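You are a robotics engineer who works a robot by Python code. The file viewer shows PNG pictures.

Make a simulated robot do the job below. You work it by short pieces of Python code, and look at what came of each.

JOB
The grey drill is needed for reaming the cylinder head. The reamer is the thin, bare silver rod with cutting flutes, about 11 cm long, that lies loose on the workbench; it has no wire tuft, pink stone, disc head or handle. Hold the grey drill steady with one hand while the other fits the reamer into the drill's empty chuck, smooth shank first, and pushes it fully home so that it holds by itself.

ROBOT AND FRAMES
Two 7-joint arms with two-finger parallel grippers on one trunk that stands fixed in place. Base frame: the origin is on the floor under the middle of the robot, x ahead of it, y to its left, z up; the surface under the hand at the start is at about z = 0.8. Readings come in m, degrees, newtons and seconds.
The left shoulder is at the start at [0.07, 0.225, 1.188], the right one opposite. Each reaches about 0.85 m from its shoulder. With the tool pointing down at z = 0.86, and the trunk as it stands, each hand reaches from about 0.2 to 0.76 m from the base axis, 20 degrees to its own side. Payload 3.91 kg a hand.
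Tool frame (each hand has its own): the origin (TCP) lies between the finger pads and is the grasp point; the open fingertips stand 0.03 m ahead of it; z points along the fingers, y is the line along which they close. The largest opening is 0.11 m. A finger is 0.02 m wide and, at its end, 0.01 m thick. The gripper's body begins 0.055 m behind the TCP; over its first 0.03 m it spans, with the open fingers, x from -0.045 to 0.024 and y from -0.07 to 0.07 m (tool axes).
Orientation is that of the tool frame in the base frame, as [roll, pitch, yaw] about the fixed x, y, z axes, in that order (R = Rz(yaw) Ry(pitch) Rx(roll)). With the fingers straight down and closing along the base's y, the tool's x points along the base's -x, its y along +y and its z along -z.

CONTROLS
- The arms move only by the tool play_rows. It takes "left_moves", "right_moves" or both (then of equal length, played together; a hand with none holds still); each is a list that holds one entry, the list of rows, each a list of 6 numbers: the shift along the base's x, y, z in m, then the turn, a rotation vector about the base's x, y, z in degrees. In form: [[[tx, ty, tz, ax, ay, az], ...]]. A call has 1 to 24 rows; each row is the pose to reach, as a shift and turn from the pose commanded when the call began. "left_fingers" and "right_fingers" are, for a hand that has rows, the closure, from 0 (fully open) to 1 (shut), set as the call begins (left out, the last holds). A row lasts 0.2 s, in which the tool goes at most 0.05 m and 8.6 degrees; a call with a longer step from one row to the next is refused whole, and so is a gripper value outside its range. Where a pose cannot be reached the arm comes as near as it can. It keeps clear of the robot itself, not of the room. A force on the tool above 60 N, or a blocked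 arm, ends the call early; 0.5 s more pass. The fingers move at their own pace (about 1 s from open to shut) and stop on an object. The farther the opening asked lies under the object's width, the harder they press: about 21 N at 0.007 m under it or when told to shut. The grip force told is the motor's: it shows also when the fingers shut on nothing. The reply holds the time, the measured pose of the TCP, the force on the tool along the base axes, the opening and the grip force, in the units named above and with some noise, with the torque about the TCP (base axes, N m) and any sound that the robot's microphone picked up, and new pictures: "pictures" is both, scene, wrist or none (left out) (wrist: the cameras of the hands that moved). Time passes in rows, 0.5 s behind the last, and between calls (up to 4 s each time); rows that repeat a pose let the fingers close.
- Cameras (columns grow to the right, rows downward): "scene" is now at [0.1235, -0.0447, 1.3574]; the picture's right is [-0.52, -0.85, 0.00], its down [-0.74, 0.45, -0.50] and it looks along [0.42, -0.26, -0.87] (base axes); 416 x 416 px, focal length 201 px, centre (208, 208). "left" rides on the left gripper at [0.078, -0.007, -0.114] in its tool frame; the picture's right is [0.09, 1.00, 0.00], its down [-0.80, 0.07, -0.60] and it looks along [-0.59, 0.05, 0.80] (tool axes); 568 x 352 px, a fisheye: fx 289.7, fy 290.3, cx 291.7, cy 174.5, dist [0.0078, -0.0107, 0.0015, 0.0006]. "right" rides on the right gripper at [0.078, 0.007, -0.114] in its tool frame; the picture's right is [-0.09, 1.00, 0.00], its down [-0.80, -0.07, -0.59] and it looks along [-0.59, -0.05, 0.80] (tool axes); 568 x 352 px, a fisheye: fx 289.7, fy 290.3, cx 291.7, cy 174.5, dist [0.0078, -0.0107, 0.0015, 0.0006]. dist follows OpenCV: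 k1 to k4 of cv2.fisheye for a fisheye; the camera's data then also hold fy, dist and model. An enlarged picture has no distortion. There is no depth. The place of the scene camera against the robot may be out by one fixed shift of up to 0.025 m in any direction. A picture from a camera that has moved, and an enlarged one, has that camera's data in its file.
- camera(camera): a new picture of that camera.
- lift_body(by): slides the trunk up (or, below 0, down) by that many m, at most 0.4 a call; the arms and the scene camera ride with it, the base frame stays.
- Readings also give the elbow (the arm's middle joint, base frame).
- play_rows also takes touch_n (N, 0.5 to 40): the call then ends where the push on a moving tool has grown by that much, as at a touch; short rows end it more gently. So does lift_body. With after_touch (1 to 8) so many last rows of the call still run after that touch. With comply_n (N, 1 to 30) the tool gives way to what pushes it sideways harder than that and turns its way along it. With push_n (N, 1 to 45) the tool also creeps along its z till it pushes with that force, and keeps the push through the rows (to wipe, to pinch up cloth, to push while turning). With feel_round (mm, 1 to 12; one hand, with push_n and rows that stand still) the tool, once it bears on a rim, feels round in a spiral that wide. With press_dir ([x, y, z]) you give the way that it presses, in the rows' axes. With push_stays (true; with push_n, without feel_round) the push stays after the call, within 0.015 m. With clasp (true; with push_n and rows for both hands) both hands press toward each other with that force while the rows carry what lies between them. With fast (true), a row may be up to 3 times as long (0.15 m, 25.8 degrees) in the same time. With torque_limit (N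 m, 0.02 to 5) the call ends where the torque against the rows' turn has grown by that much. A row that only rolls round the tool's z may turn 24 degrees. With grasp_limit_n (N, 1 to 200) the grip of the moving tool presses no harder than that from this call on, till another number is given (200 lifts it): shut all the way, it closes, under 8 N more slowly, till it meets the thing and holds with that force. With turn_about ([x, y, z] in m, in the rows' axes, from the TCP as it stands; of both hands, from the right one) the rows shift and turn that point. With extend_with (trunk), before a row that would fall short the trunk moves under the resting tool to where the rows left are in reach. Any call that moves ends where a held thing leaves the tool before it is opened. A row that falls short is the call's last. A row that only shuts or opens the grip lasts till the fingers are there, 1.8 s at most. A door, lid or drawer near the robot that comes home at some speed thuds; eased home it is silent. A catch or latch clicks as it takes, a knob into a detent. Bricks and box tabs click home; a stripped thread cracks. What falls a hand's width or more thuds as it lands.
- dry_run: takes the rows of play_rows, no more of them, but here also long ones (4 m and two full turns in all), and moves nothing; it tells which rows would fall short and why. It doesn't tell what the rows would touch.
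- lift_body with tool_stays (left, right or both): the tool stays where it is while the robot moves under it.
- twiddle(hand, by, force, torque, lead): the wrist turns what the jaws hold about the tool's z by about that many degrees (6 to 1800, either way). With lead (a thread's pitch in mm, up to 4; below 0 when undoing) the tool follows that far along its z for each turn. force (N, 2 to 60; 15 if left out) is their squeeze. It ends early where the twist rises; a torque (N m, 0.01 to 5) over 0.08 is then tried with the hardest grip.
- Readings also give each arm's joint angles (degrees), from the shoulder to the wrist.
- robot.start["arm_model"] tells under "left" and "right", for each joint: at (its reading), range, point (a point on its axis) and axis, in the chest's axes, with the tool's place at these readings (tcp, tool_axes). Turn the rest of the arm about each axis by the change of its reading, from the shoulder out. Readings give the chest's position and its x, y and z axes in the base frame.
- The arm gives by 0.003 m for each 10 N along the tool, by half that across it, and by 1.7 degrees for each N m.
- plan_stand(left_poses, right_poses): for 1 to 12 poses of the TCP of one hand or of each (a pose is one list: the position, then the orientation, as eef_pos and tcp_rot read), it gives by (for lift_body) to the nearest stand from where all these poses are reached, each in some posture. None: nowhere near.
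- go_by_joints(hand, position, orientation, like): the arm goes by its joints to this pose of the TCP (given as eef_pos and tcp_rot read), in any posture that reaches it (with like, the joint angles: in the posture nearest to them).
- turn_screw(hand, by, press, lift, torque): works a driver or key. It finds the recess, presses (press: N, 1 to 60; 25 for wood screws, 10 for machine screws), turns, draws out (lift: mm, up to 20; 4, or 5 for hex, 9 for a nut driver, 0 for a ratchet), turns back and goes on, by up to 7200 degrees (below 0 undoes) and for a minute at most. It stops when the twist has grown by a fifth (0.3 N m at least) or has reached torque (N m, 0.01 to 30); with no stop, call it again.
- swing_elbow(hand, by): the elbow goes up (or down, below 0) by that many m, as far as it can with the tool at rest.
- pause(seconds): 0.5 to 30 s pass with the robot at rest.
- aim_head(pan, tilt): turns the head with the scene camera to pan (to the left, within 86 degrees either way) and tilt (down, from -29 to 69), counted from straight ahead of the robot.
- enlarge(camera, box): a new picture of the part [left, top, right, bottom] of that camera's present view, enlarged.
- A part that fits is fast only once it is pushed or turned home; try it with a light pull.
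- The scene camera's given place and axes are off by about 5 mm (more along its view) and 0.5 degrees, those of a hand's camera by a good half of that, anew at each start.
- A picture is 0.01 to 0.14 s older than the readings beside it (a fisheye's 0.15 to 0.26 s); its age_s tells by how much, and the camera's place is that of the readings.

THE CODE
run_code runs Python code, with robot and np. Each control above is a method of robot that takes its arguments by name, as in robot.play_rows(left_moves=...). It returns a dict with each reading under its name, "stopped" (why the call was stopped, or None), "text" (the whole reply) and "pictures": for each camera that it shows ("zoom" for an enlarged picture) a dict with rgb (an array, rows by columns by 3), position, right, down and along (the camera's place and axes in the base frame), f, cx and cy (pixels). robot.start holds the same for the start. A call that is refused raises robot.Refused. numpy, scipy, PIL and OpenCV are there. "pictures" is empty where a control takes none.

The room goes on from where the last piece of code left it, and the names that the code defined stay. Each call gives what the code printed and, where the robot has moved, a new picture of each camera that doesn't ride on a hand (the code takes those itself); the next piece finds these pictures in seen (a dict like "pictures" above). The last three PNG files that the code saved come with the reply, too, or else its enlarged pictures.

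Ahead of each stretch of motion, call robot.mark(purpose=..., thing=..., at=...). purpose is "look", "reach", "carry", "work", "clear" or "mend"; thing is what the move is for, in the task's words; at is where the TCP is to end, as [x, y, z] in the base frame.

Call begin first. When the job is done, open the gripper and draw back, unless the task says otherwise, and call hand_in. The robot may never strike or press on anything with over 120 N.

Request:
begin()

```text
The code runs in /workdir/runs/start0.
t: 0.0
left_eef_pos: [0.3746, -0.0002, 1.0588]
left_tcp_rot: [179.9, -0.1, -179.9]
left_ft_force: [0.8, -0.2, 0.4]
left_torque: [-0.02, 0.02, -0.03]
left_opening: 0.11
left_grip_force: 0.0
left_joint angles: [131.6, 14.9, -105.6, 112.1, -70.2, 35.4, -172.1]
left_elbow: [0.2937, 0.2826, 1.3812]
right_eef_pos: [0.3985, -0.4669, 1.0587]
right_tcp_rot: [179.9, -0.1, 180.0]
right_ft_force: [0.2, 0.5, -0.1]
right_torque: [0.03, 0.01, 0.0]
right_opening: 0.1099
right_grip_force: 0.2
right_joint angles: [-5.5, 119.1, 7.3, 102.6, -84.0, 28.3, 107.4]
right_elbow: [0.1059, -0.4868, 1.3336]
trunk travel left (down, up): [-0.683, 0.257]
chest position: [0.0034, -0.0023, 1.1887]
chest axes: [[1.0, 0.0, -0.0033], [0.0, 1.0, 0.0019], [0.0033, -0.0019, 1.0]]
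head pan, tilt: [-31.4, 60.0]
at 0 s; pictures: scene
```

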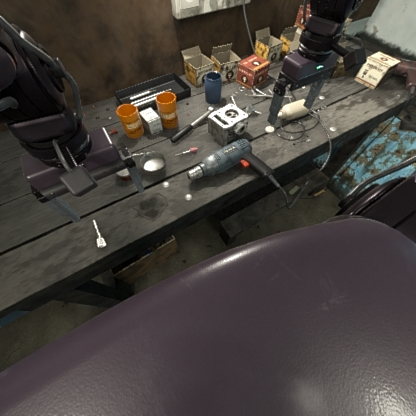

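```python
from PIL import Image
import json
def save(p,name):
    Image.fromarray(np.asarray(p['rgb']).astype(np.uint8)).save(name)
def info(p): return {k:v for k,v in p.items() if k!='rgb'}
print(robot.start.keys())
print(robot.start['arm_model'])
print(info(robot.start['pictures']['scene']))
r=robot.enlarge(camera='scene',box=[70,70,270,270]); z1=r['pictures']['zoom']; save(z1,'z1.png'); print(info(z1), z1['rgb'].shape)
r=robot.camera(camera='left'); L0=r['pictures']['left']; save(L0,'L0.png'); print(info(L0))
r=robot.camera(camera='right'); R0=r['pictures']['right']; save(R0,'R0.png'); print(info(R0))
```

```text
dict_keys(['stopped', 'text', 't', 'left_eef_pos', 'left_tcp_rot', 'left_ft_force', 'left_torque', 'left_opening', 'left_grip_force', 'left_joint angles', 'left_elbow', 'right_eef_pos', 'right_tcp_rot', 'right_ft_force', 'right_torque', 'right_opening', 'right_grip_force', 'right_joint angles', 'right_elbow', 'trunk travel left (down, up)', 'chest position', 'chest axes', 'head pan, tilt', 'pictures', 'arm_model'])
{'left': {'at': [131.63, 14.94, -105.57, 112.14, -70.22, 35.38, -172.06], 'range': [[-66.0, 170.0], [-23.0, 147.0], [-147.0, 147.0], [2.0, 144.0], [-84.0, 84.0], [-115.0, 115.0], [-172.0, 172.0]], 'point': [[0.0661, 0.1573, 0.0001], [0.0661, 0.2273, 0.0], [0.1309, 0.2506, 0.0579], [0.2894, 0.2863, 0.1924], [0.3242, 0.0106, 0.1263], [0.3676, 0.0044, 0.0655], [0.3679, 0.0043, 0.0105]], 'axis': [[0.0, -1.0, 0.0019], [-0.6668, 0.0014, 0.7453], [-0.7201, -0.259, -0.6437], [0.5907, 0.2579, -0.7645], [-0.8042, 0.1109, -0.5839], [0.138, 0.9904, -0.0019], [-0.0057, 0.0027, 1.0]], 'slides': [False, False, False, False, False, False, False], 'tcp': [0.3687, 0.0039, -0.1245], 'tool_axes': [[-1.0, -0.0001, -0.0057], [-0.0001, 1.0, -0.0027], [0.0057, -0.0027, -1.0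]]}, 'right': {'at': [-5.47, 119.05, 7.28, 102.6, -84.03, 28.3, 107.41], 'range': [[-66.0, 170.0], [-23.0, 147.0], [-147.0, 147.0], [2.0, 144.0], [-84.0, 84.0], [-115.0, 115.0], [-172.0, 172.0]], 'point': [[0.0661, -0.1527, 0.0007], [0.0661, -0.2227, 0.0008], [0.0701, -0.3013, 0.0445], [0.0994, -0.4835, 0.1468], [0.3794, -0.4288, 0.1315], [0.3904, -0.463, 0.0656], [0.3907, -0.4631, 0.0106]], 'axis': [[0.0, -1.0, 0.0019], [-0.9958, 0.0002, 0.092], [0.0447, -0.8733, 0.4852], [-0.0465, 0.4834, 0.8742], [0.2612, -0.8388, 0.4777], [0.9541, 0.2995, 0.0041], [0.0051, -0.0027, -1.0]], 'slides': [False, False, False, False, False, False, False], 'tcp': [0.3914, -0.4635, -0.1244], 'tool_axes': [[-1.0, -0.0002, -0.0051], [-0.0002, 1.0, -0.0027], [0.0051, -0.0027, -1.0]]}}
{'position': array([ 0.1235, -0.0447,  1.3574]), 'right': array([-5.210e-01, -8.536e-01,  1.000e-04]), 'down': array([-0.7409,  0.4521, -0.4967]), 'along': array([ 0.4239, -0.2588, -0.8679]), 'f': 201.0, 'cx': 208.0, 'cy': 208.0, 'age_s': 0.024}
{'position': array([ 0.1235, -0.0447,  1.3574]), 'right': array([-5.210e-01, -8.536e-01,  1.000e-04]), 'down': array([-0.7409,  0.4521, -0.4967]), 'along': array([ 0.4239, -0.2588, -0.8679]), 'f': 418.1, 'cx': 287.0, 'cy': 287.0, 'age_s': 0.024} (416, 416, 3)
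{'position': array([ 0.2974, -0.0066,  1.175 ]), 'right': array([-0.0897,  0.996 ,  0.0021]), 'down': array([0.8015, 0.0709, 0.5937]), 'along': array([ 0.5913,  0.0549, -0.8047]), 'f': 289.7, 'cx': 291.7, 'cy': 174.5, 'fy': 290.3, 'dist': array([ 0.0078, -0.0107,  0.0015,  0.0006]), 'model': 'fisheye', 'age_s': 0.198}
{'position': array([ 0.3186, -0.4601,  1.1733]), 'right': array([ 8.730e-02,  9.961e-01, -3.000e-04]), 'down': array([ 0.801 , -0.07  ,  0.5945]), 'along': array([ 0.5922, -0.0521, -0.8041]), 'f': 289.7, 'cx': 291.7, 'cy': 174.5, 'fy': 290.3, 'dist': array([ 0.0078, -0.0107,  0.0015,  0.0006]), 'model': 'fisheye', 'age_s': 0.21}
at 0 s; pictures: z1.png, L0.png, R0.png
```

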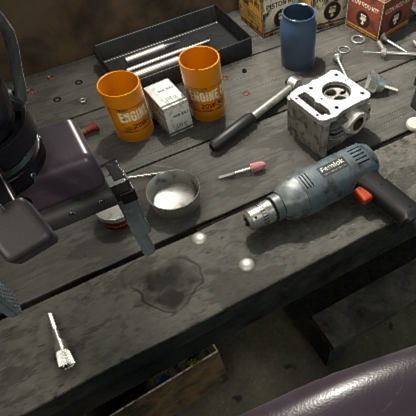

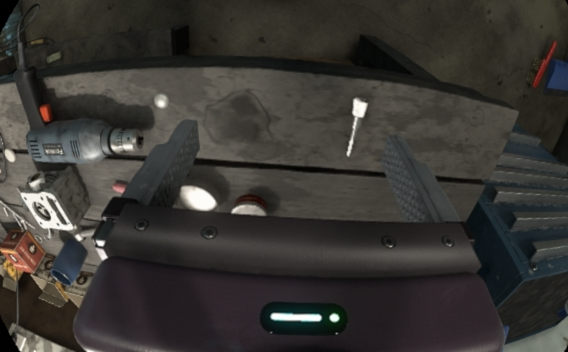

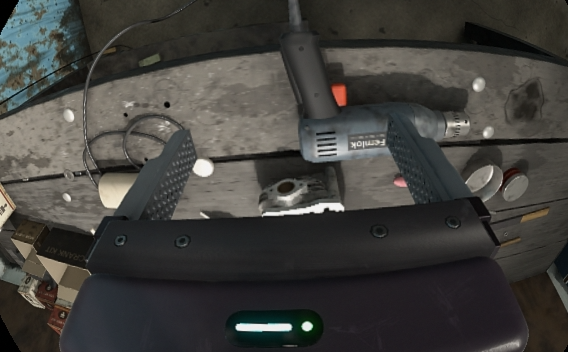

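```python
def zoom(cam,box,name=None,scale=2):
    r=robot.enlarge(camera=cam,box=box); z=r['pictures']['zoom']
    if name:
        im=Image.fromarray(np.asarray(z['rgb']).astype(np.uint8))
        if scale!=1: im=im.resize((int(im.width*scale),int(im.height*scale)),Image.BICUBIC)
        im.save(name)
    return z
za=zoom('scene',[110,130,180,200],'za.png')
zb=zoom('scene',[175,115,285,225],'zb.png')
zc=zoom('scene',[105,65,200,160],'zc.png')
```

```text
at 0 s; pictures: za.png, zb.png, zc.png
```

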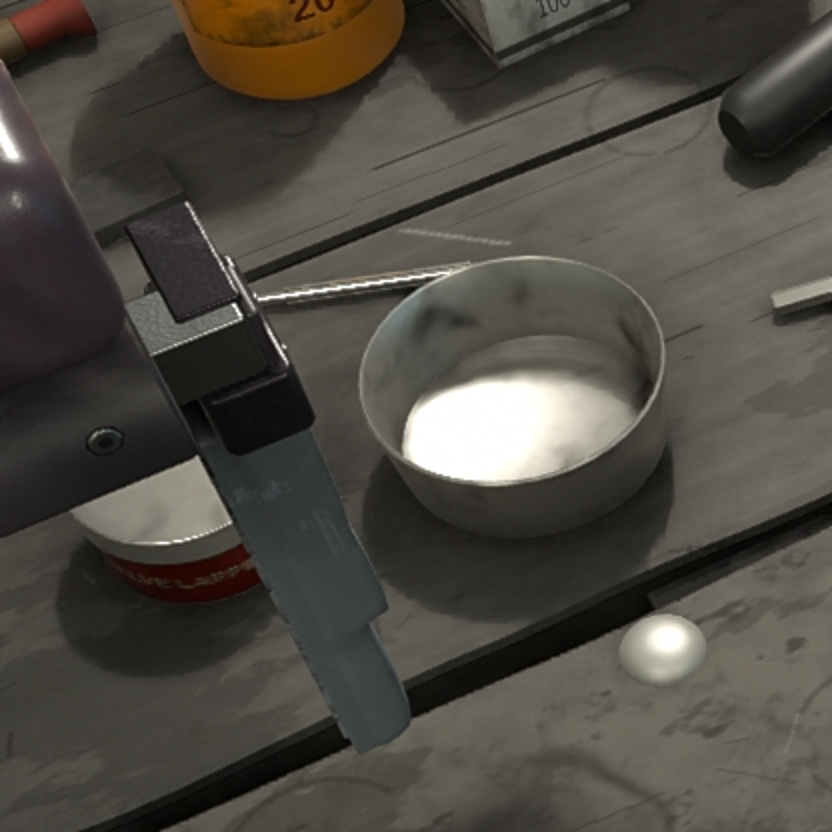

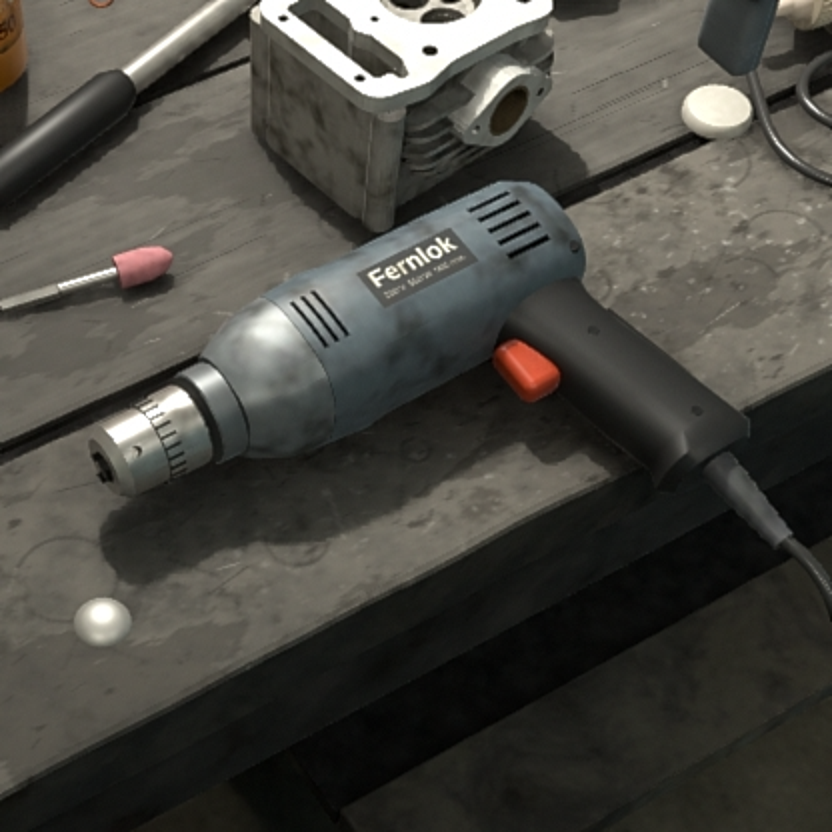

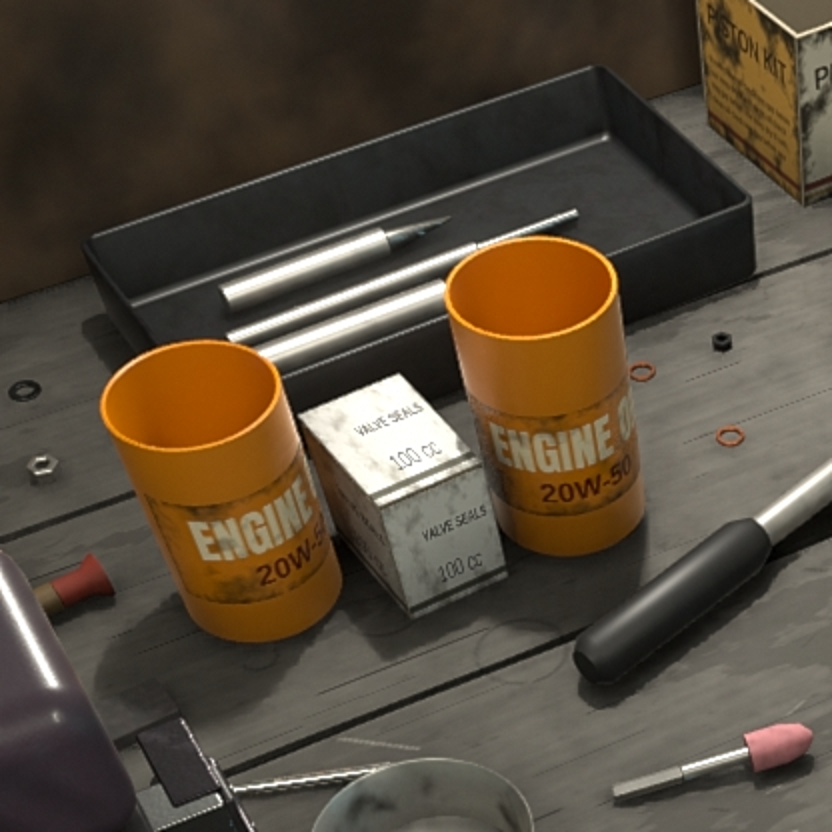

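```python
import cv2
from scipy.spatial.transform import Rotation as Rot
def ray(p,u,v):
    fx=p['f']; fy=p.get('fy',fx)
    x=(u-p['cx'])/fx; y=(v-p['cy'])/fy
    if p.get('model')=='fisheye':
        td=np.hypot(x,y); k=p['dist']; th=td
        for _ in range(20):
            th=td/(1+k[0]*th**2+k[1]*th**4+k[2]*th**6+k[3]*th**8)
        s=np.sin(th)/max(td,1e-9)
        d=x*s*np.array(p['right'])+y*s*np.array(p['down'])+np.cos(th)*np.array(p['along'])
    else:
        d=x*np.array(p['right'])+y*np.array(p['down'])+np.array(p['along'])
    return np.array(p['position']),d/np.linalg.norm(d)
def onz(p,u,v,z):
    o,d=ray(p,u,v); return o+d*(z-o[2])/d[2]
def proj(p,X):
    q=np.array(X)-np.array(p['position'])
    x,y,z=q@np.array(p['right']),q@np.array(p['down']),q@np.array(p['along'])
    fx=p['f']; fy=p.get('fy',fx)
    if p.get('model')=='fisheye':
        r=np.hypot(x,y); th=np.arctan2(r,z); k=p['dist']
        td=th*(1+k[0]*th**2+k[1]*th**4+k[2]*th**6+k[3]*th**8)
        return np.array([p['cx']+fx*td*x/r,p['cy']+fy*td*y/r])
    return np.array([p['cx']+fx*x/z,p['cy']+fy*y/z])
def tri(rays):
    A=np.zeros((3,3));b=np.zeros(3)
    for o,d in rays:
        M=np.eye(3)-np.outer(d,d);A+=M;b+=M@o
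    X=np.linalg.solve(A,b)
    return X,[float(np.linalg.norm(np.cross(X-o,d))) for o,d in rays]
np.set_printoptions(precision=4,suppress=True)
print('rod',onz(za,260/2,300/2,.804),onz(za,470/2,268/2,.804))
print('bowl',onz(za,520/2,445/2,.8))
print('chuck',onz(zb,100/2,465/2,.83),'back',onz(zb,560/2,225/2,.83))
zl=zoom('left',[20,80,180,240],'zl.png')
zr=zoom('right',[420,90,540,230],'zr.png')
zr2=zoom('left',[310,80,410,180],'zr2.png')
print(zl['rgb'].shape,info(zl))
```

```text
rod [ 0.7355 -0.0854  0.804 ] [ 0.7139 -0.1471  0.804 ]
bowl [ 0.6419 -0.1316  0.8   ]
chuck [ 0.5183 -0.2087  0.83  ] back [ 0.5316 -0.4711  0.83  ]
(568, 568, 3) {'position': array([ 0.2974, -0.0066,  1.175 ]), 'right': array([-0.0897,  0.996 ,  0.0021]), 'down': array([0.8015, 0.0709, 0.5937]), 'along': array([ 0.5913,  0.0549, -0.8047]), 'f': 543.7, 'cx': 788.5, 'cy': 328.8, 'age_s': 0.198}
at 0 s; pictures: zl.png, zr.png, zr2.png
```

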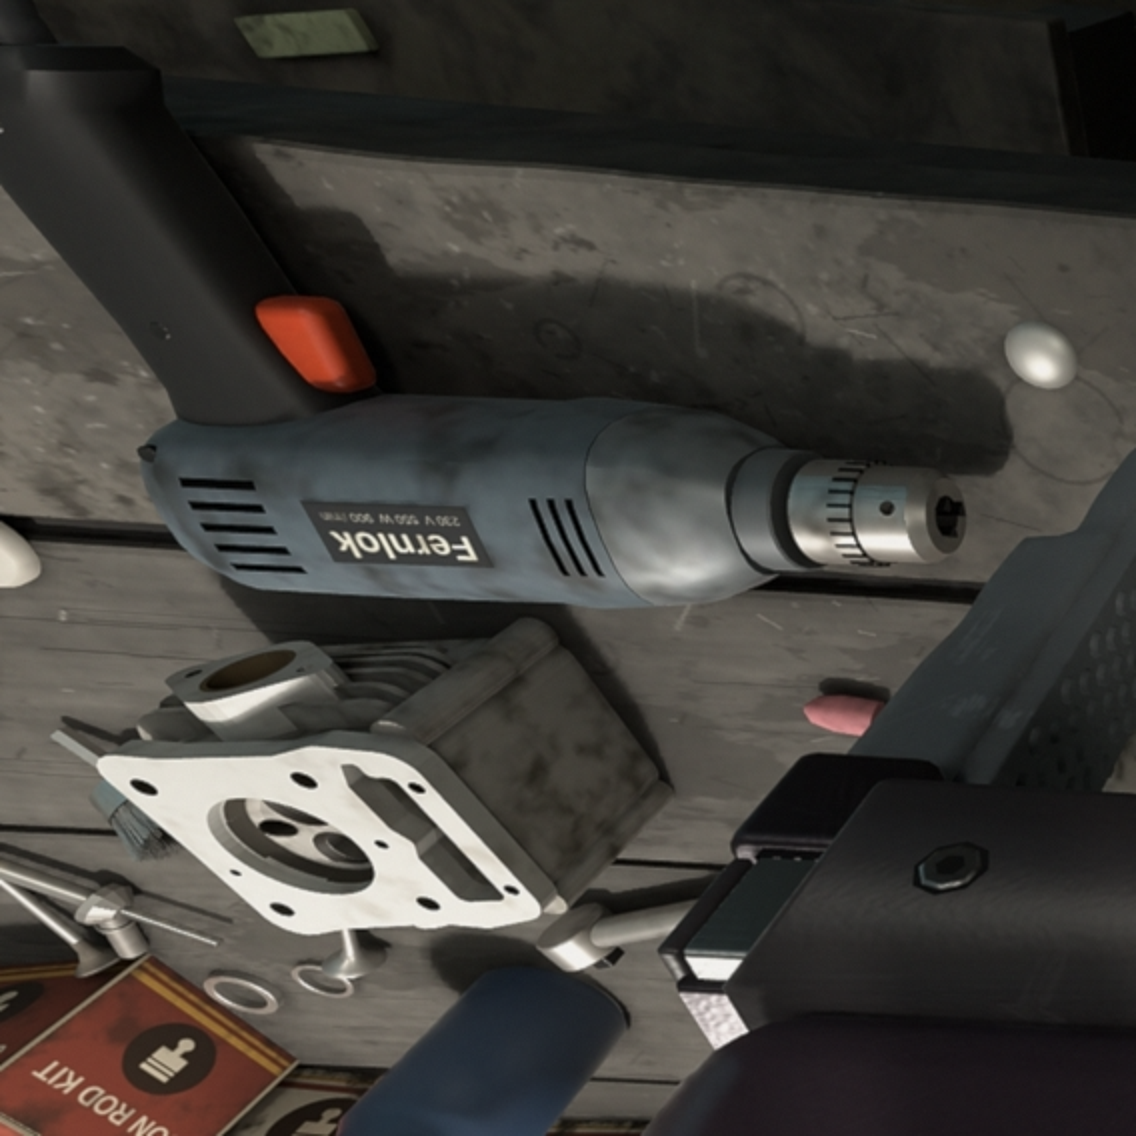

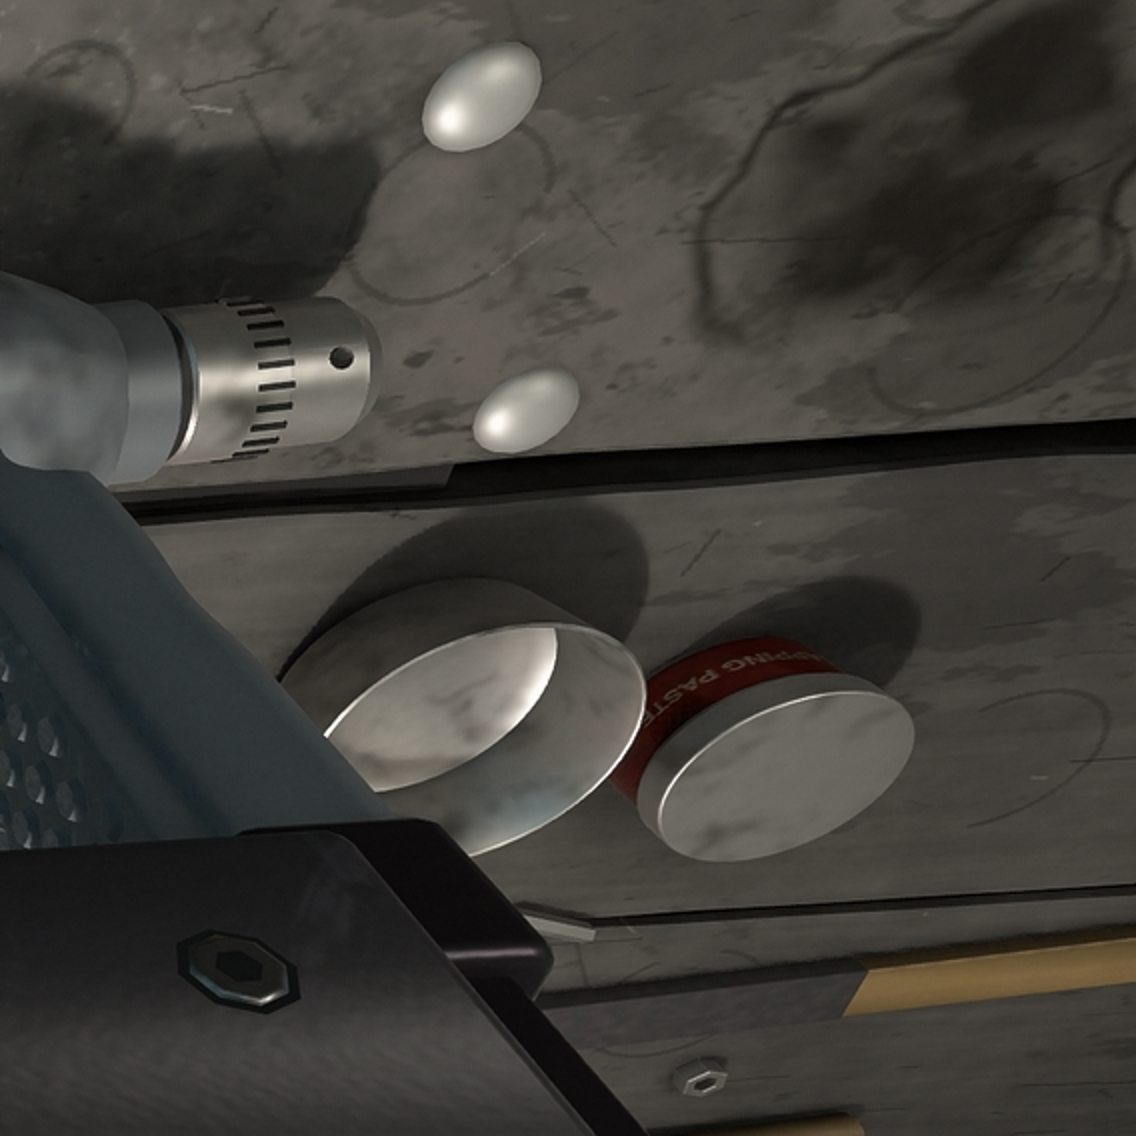

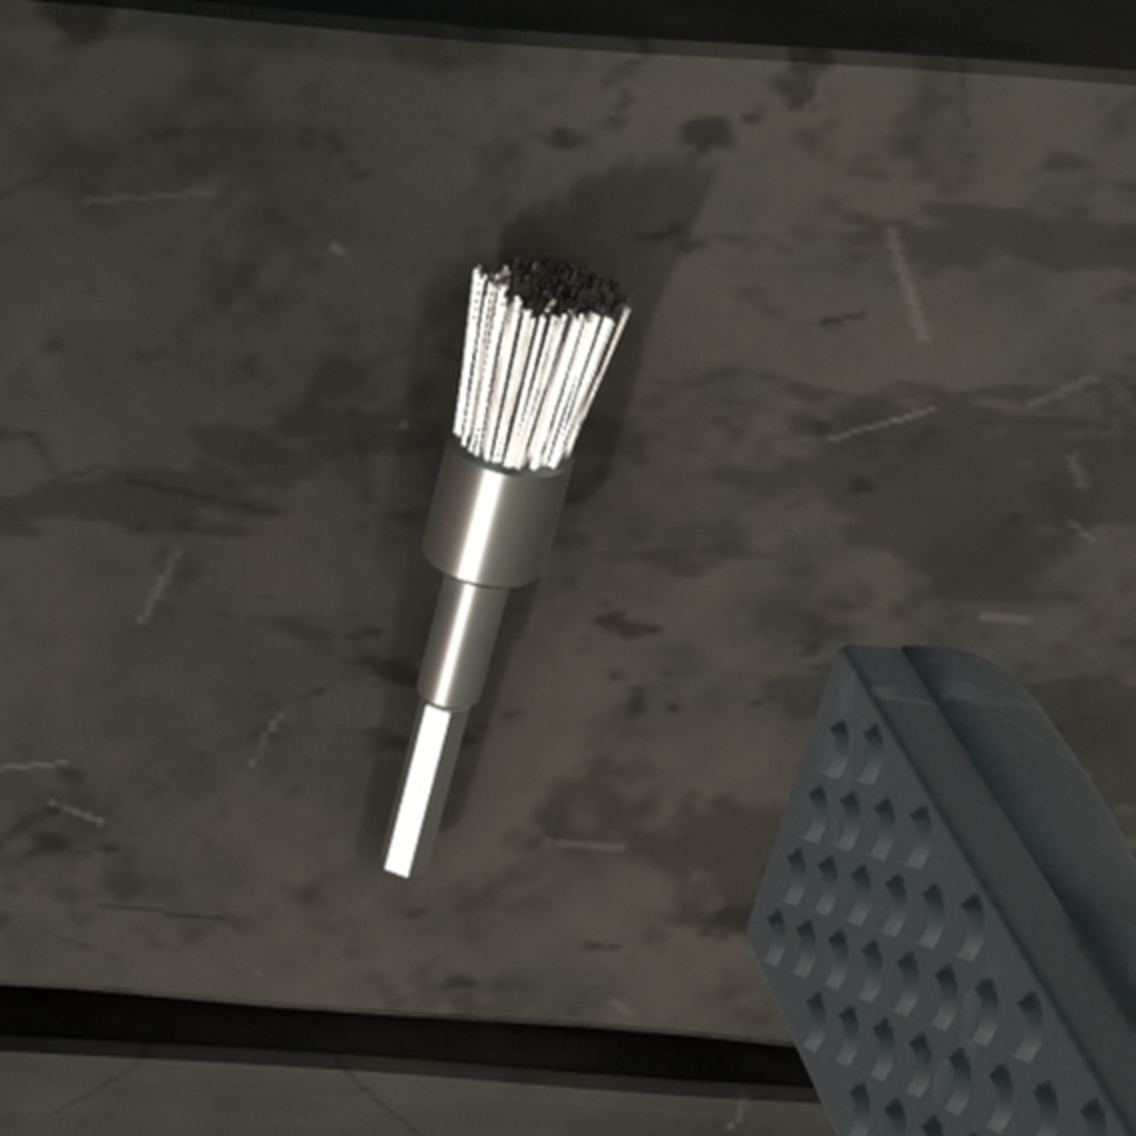

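```python
print('shank end',onz(zr,595/2,935/2,.804), onz(zr,520/2,912/2,.804))
print('chuck face', tri([ray(zl,948/2,517/2),ray(zb,101/2,466/2)]))
print('dome', tri([ray(zl,1040/2,355/2),ray(zb,103/2,621/2),ray(zr,482/2,97/2)]))
print('key hole', tri([ray(zl,887/2,508/2),ray(zb,137/2,451/2),ray(zr,341/2,357/2)]))
print('key hole', tri([ray(zl,887/2,508/2),ray(zr,341/2,357/2)]))
zl2=zoom('left',[105,115,155,165],'zl2.png')
zs2=zoom('scene',[180,155,215,190],'zs2.png')
zs3=zoom('scene',[122,138,157,173],'zs3.png')
```

```text
shank end [ 0.7349 -0.0474  0.804 ] [ 0.7215 -0.0767  0.804 ]
chuck face (array([ 0.4939, -0.1989,  0.8578]), [0.0024198841068624804, 0.002419884106862595])
dome (array([ 0.4564, -0.1809,  0.8001]), [0.0018302956606763214, 0.007752716928624632, 0.0074487137580582785])
key hole (array([ 0.4982, -0.2237,  0.8438]), [0.0016783862126692431, 0.007316151104931645, 0.006819484410083321])
key hole (array([ 0.4952, -0.2257,  0.8423]), [0.00325745693207532, 0.0032574569320753])
at 0 s; pictures: zl2.png, zs2.png, zs3.png
```

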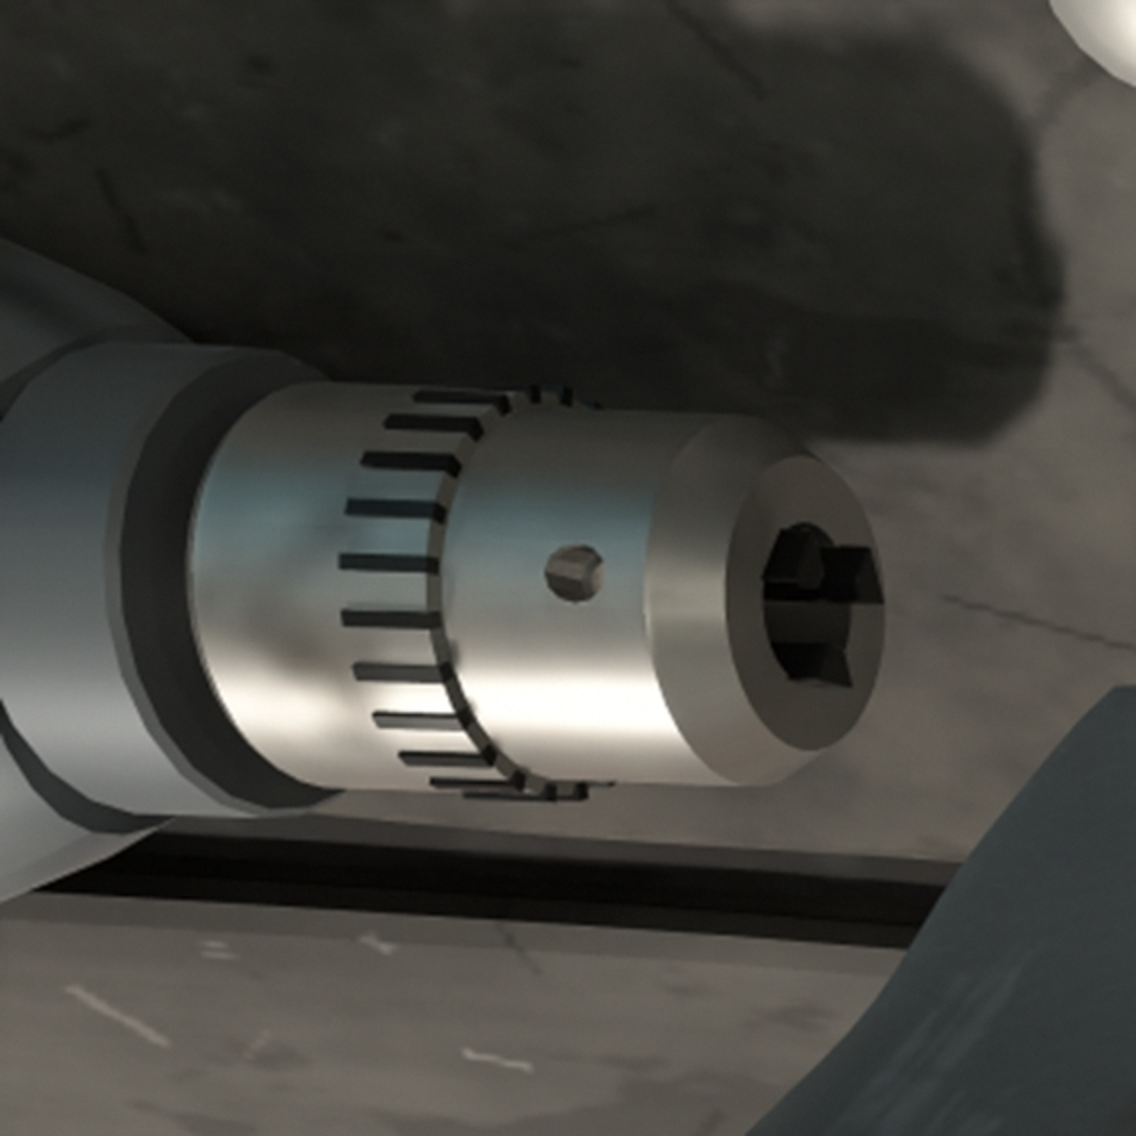

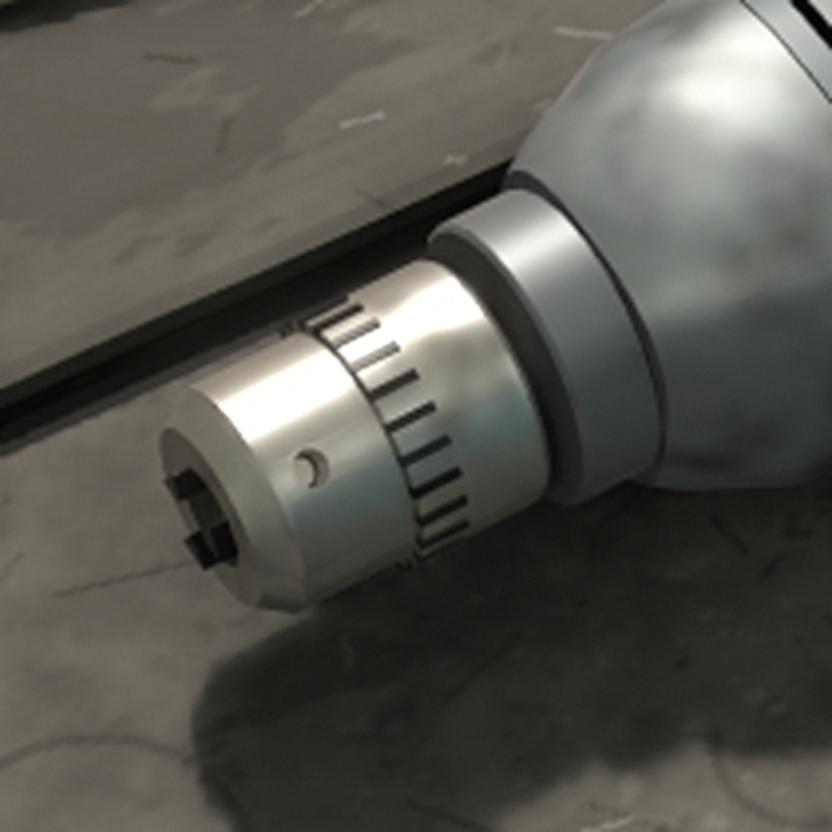

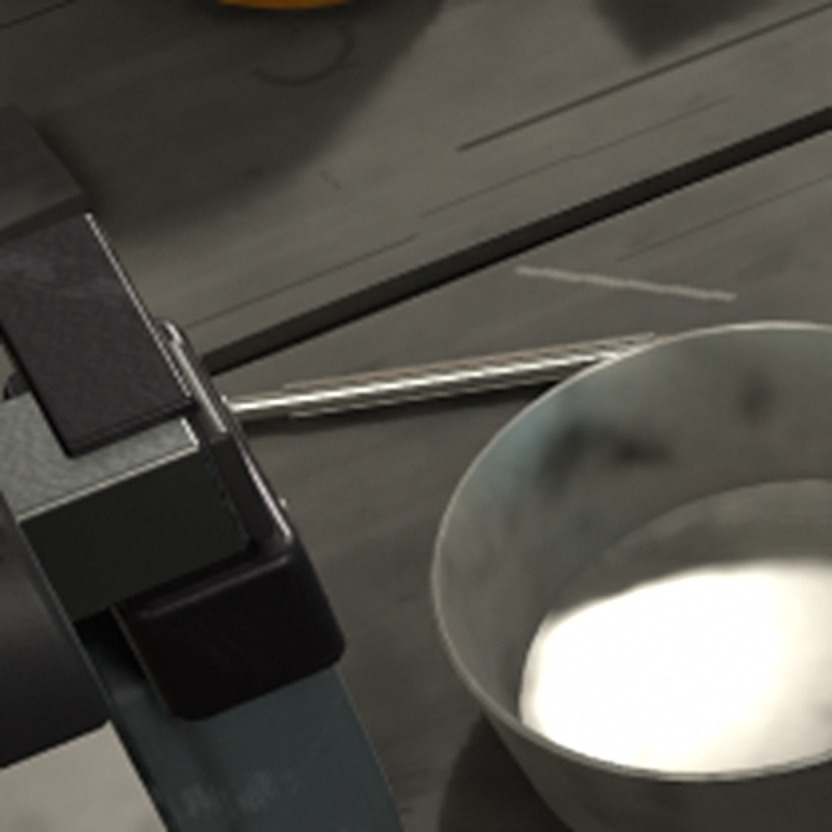

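```python
def rpy(R): return Rot.from_matrix(R).as_euler('xyz',degrees=True)
def Rm(e): return Rot.from_euler('xyz',e,degrees=True).as_matrix()
def Rv(v): return Rot.from_rotvec(np.array(v,float),degrees=True).as_matrix()
def unit(v): v=np.array(v,float); return v/np.linalg.norm(v)
def down(yaw): return Rm([180,0,yaw])
ax=unit([0.36,0.93,0])
g=np.array([0.715,-0.10,0.804])
for hand in ['left','right']:
  for yaw in [69,249]:
    for roll in [0,5,10,15,20,25]:
        R=Rv(-ax*roll)@down(yaw)
        p=g-R[:,2]*0.027
        try:
            r=robot.plan_stand(**{hand+'_poses':[list(p)+list(rpy(R))]})
            print(hand,yaw,roll,R[:,2],r['text'][:200])
        except Exception as e: print(hand,yaw,roll,e)
```

```text
left 69 0 [ 0. -0. -1.] by: None
left 69 5 [ 0.0813 -0.0315 -0.9962] by: None
left 69 10 [ 0.1619 -0.0627 -0.9848] by: None
left 69 15 [ 0.2414 -0.0934 -0.9659] by: None
left 69 20 [ 0.319  -0.1235 -0.9397] by: None
left 69 25 [ 0.3941 -0.1526 -0.9063] by: None
left 249 0 [-0.  0. -1.] by: None
left 249 5 [ 0.0813 -0.0315 -0.9962] by: None
left 249 10 [ 0.1619 -0.0627 -0.9848] by: None
left 249 15 [ 0.2414 -0.0934 -0.9659] by: None
left 249 20 [ 0.319  -0.1235 -0.9397] by: None
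left 249 25 [ 0.3941 -0.1526 -0.9063] by: None
right 69 0 [ 0. -0. -1.] by: None
right 69 5 [ 0.0813 -0.0315 -0.9962] by: None
right 69 10 [ 0.1619 -0.0627 -0.9848] by: -0.2
right 69 15 [ 0.2414 -0.0934 -0.9659] by: -0.1
right 69 20 [ 0.319  -0.1235 -0.9397] by: -0.1
right 69 25 [ 0.3941 -0.1526 -0.9063] by: -0.2
right 249 0 [-0.  0. -1.] by: None
right 249 5 [ 0.0813 -0.0315 -0.9962] by: None
right 249 10 [ 0.1619 -0.0627 -0.9848] by: -0.2
right 249 15 [ 0.2414 -0.0934 -0.9659] by: -0.1
right 249 20 [ 0.319  -0.1235 -0.9397] by: -0.1
right 249 25 [ 0.3941 -0.1526 -0.9063] by: -0.2
at 0 s; pictures: scene
```

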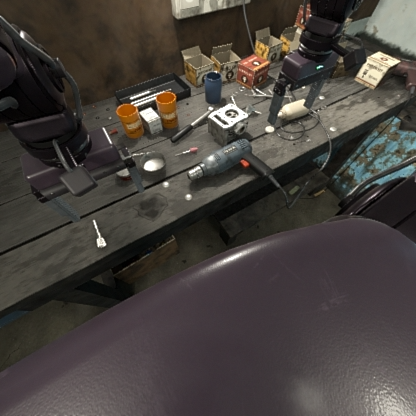

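```python
from scipy.optimize import least_squares
AM=robot.start['arm_model']
def fk(hand,q,chest=np.array([0.0034,-0.0023,1.1887]),allp=False):
    m=AM[hand]; R=np.eye(3); t=np.zeros(3); pts=[]
    for i in range(7):
        a=np.array(m['axis'][i]); p=np.array(m['point'][i])
        pts.append(R@p+t+chest)
        Ri=Rot.from_rotvec(a/np.linalg.norm(a)*np.radians(q[i]-m['at'][i])).as_matrix()
        t=R@(p-Ri@p)+t; R=R@Ri
    P=R@np.array(m['tcp'])+t+chest; T=R@np.array(m['tool_axes']).T
    return (P,T,pts) if allp else (P,T)
for h in ['left','right']:
    P,T,pts=fk(h,robot.start[h+'_joint angles'],allp=True); print(P,rpy(T)); print([np.linalg.norm(pts[i+1]-pts[i]) for i in range(6)])
for gname,g in [('mid',np.array([0.715,-0.10,0.804])),('flute',np.array([0.705,-0.13,0.804])),('shank',np.array([0.728,-0.065,0.804]))]:
  for yaw in [69,249]:
    for pit in [10,15,20,25,30,35,45]:
        R=Rv(np.cross([0,0,-1],ax)*pit)@down(yaw)
        p=g-R[:,2]*0.025
        r=robot.plan_stand(right_poses=[list(p)+list(rpy(R))])
        print(gname,yaw,pit,R[:,2],r['text'][:200])
```

```text
[0.3721 0.0015 1.0639] [-179.8568    0.2773  179.9744]
[np.float64(0.07000007142853501), np.float64(0.08996855006056274), np.float64(0.21091939218573535), np.float64(0.2856409284398859), np.float64(0.07495758800815305), np.float64(0.05500090908339606)]
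[ 0.395  -0.4658  1.0644] [-179.8042    0.3047 -179.9493]
[np.float64(0.07000007142853501), np.float64(0.09002027549391309), np.float64(0.21099909952414492), np.float64(0.2857029576325734), np.float64(0.07505631219291291), np.float64(0.055000909083395916)]
mid 69 10 [ 0.0627  0.1619 -0.9848] by: None
mid 69 15 [ 0.0934  0.2414 -0.9659] by: None
mid 69 20 [ 0.1235  0.319  -0.9397] by: -0.1
mid 69 25 [ 0.1526  0.3941 -0.9063] by: -0.2
mid 69 30 [ 0.1805  0.4663 -0.866 ] by: -0.2
mid 69 35 [ 0.2071  0.5349 -0.8192] by: -0.2
mid 69 45 [ 0.2553  0.6594 -0.7071] by: -0.2
mid 249 10 [ 0.0627  0.1619 -0.9848] by: None
mid 249 15 [ 0.0934  0.2414 -0.9659] by: None
mid 249 20 [ 0.1235  0.319  -0.9397] by: -0.1
mid 249 25 [ 0.1526  0.3941 -0.9063] by: -0.2
mid 249 30 [ 0.1805  0.4663 -0.866 ] by: -0.2
mid 249 35 [ 0.2071  0.5349 -0.8192] by: -0.2
mid 249 45 [ 0.2553  0.6594 -0.7071] by: -0.2
flute 69 10 [ 0.0627  0.1619 -0.9848] by: -0.2
flute 69 15 [ 0.0934  0.2414 -0.9659] by: -0.1
flute 69 20 [ 0.1235  0.319  -0.9397] by: -0.1
flute 69 25 [ 0.1526  0.3941 -0.9063] by: -0.2
flute 69 30 [ 0.1805  0.4663 -0.866 ] by: -0.2
flute 69 35 [ 0.2071  0.5349 -0.8192] by: -0.2
flute 69 45 [ 0.2553  0.6594 -0.7071] by: -0.2
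flute 249 10 [ 0.0627  0.1619 -0.9848] by: -0.2
flute 249 15 [ 0.0934  0.2414 -0.9659] by: -0.1
flute 249 20 [ 0.1235  0.319  -0.9397] by: -0.1
flute 249 25 [ 0.1526  0.3941 -0.9063] by: -0.2
flute 249 30 [ 0.1805  0.4663 -0.866 ] by: -0.2
flute 249 35 [ 0.2071  0.5349 -0.8192] by: -0.2
flute 249 45 [ 0.2553  0.6594 -0.7071] by: -0.2
shank 69 10 [ 0.0627  0.1619 -0.9848] by: None
shank 69 15 [ 0.0934  0.2414 -0.9659] by: None
shank 69 20 [ 0.1235  0.319  -0.9397] by: None
shank 69 25 [ 0.1526  0.3941 -0.9063] by: None
shank 69 30 [ 0.1805  0.4663 -0.866 ] by: -0.2
shank 69 35 [ 0.2071  0.5349 -0.8192] by: -0.2
shank 69 45 [ 0.2553  0.6594 -0.7071] by: -0.2
shank 249 10 [ 0.0627  0.1619 -0.9848] by: None
shank 249 15 [ 0.0934  0.2414 -0.9659] by: None
shank 249 20 [ 0.1235  0.319  -0.9397] by: None
shank 249 25 [ 0.1526  0.3941 -0.9063] by: None
shank 249 30 [ 0.1805  0.4663 -0.866 ] by: -0.2
shank 249 35 [ 0.2071  0.5349 -0.8192] by: -0.2
shank 249 45 [ 0.2553  0.6594 -0.7071] by: -0.2
at 0 s; pictures: scene
```

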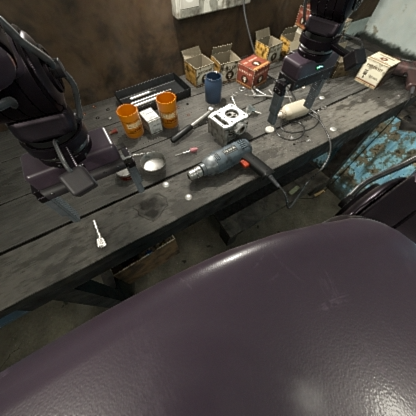

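```python
zrA=zoom('right',[270,20,450,200],'zrA.png')
zlA=zoom('left',[140,50,320,230],'zlA.png')
zsA=zoom('scene',[85,145,205,265],'zsA.png',scale=2.5)
```

```text
at 0 s; pictures: zrA.png, zlA.png, zsA.png
```

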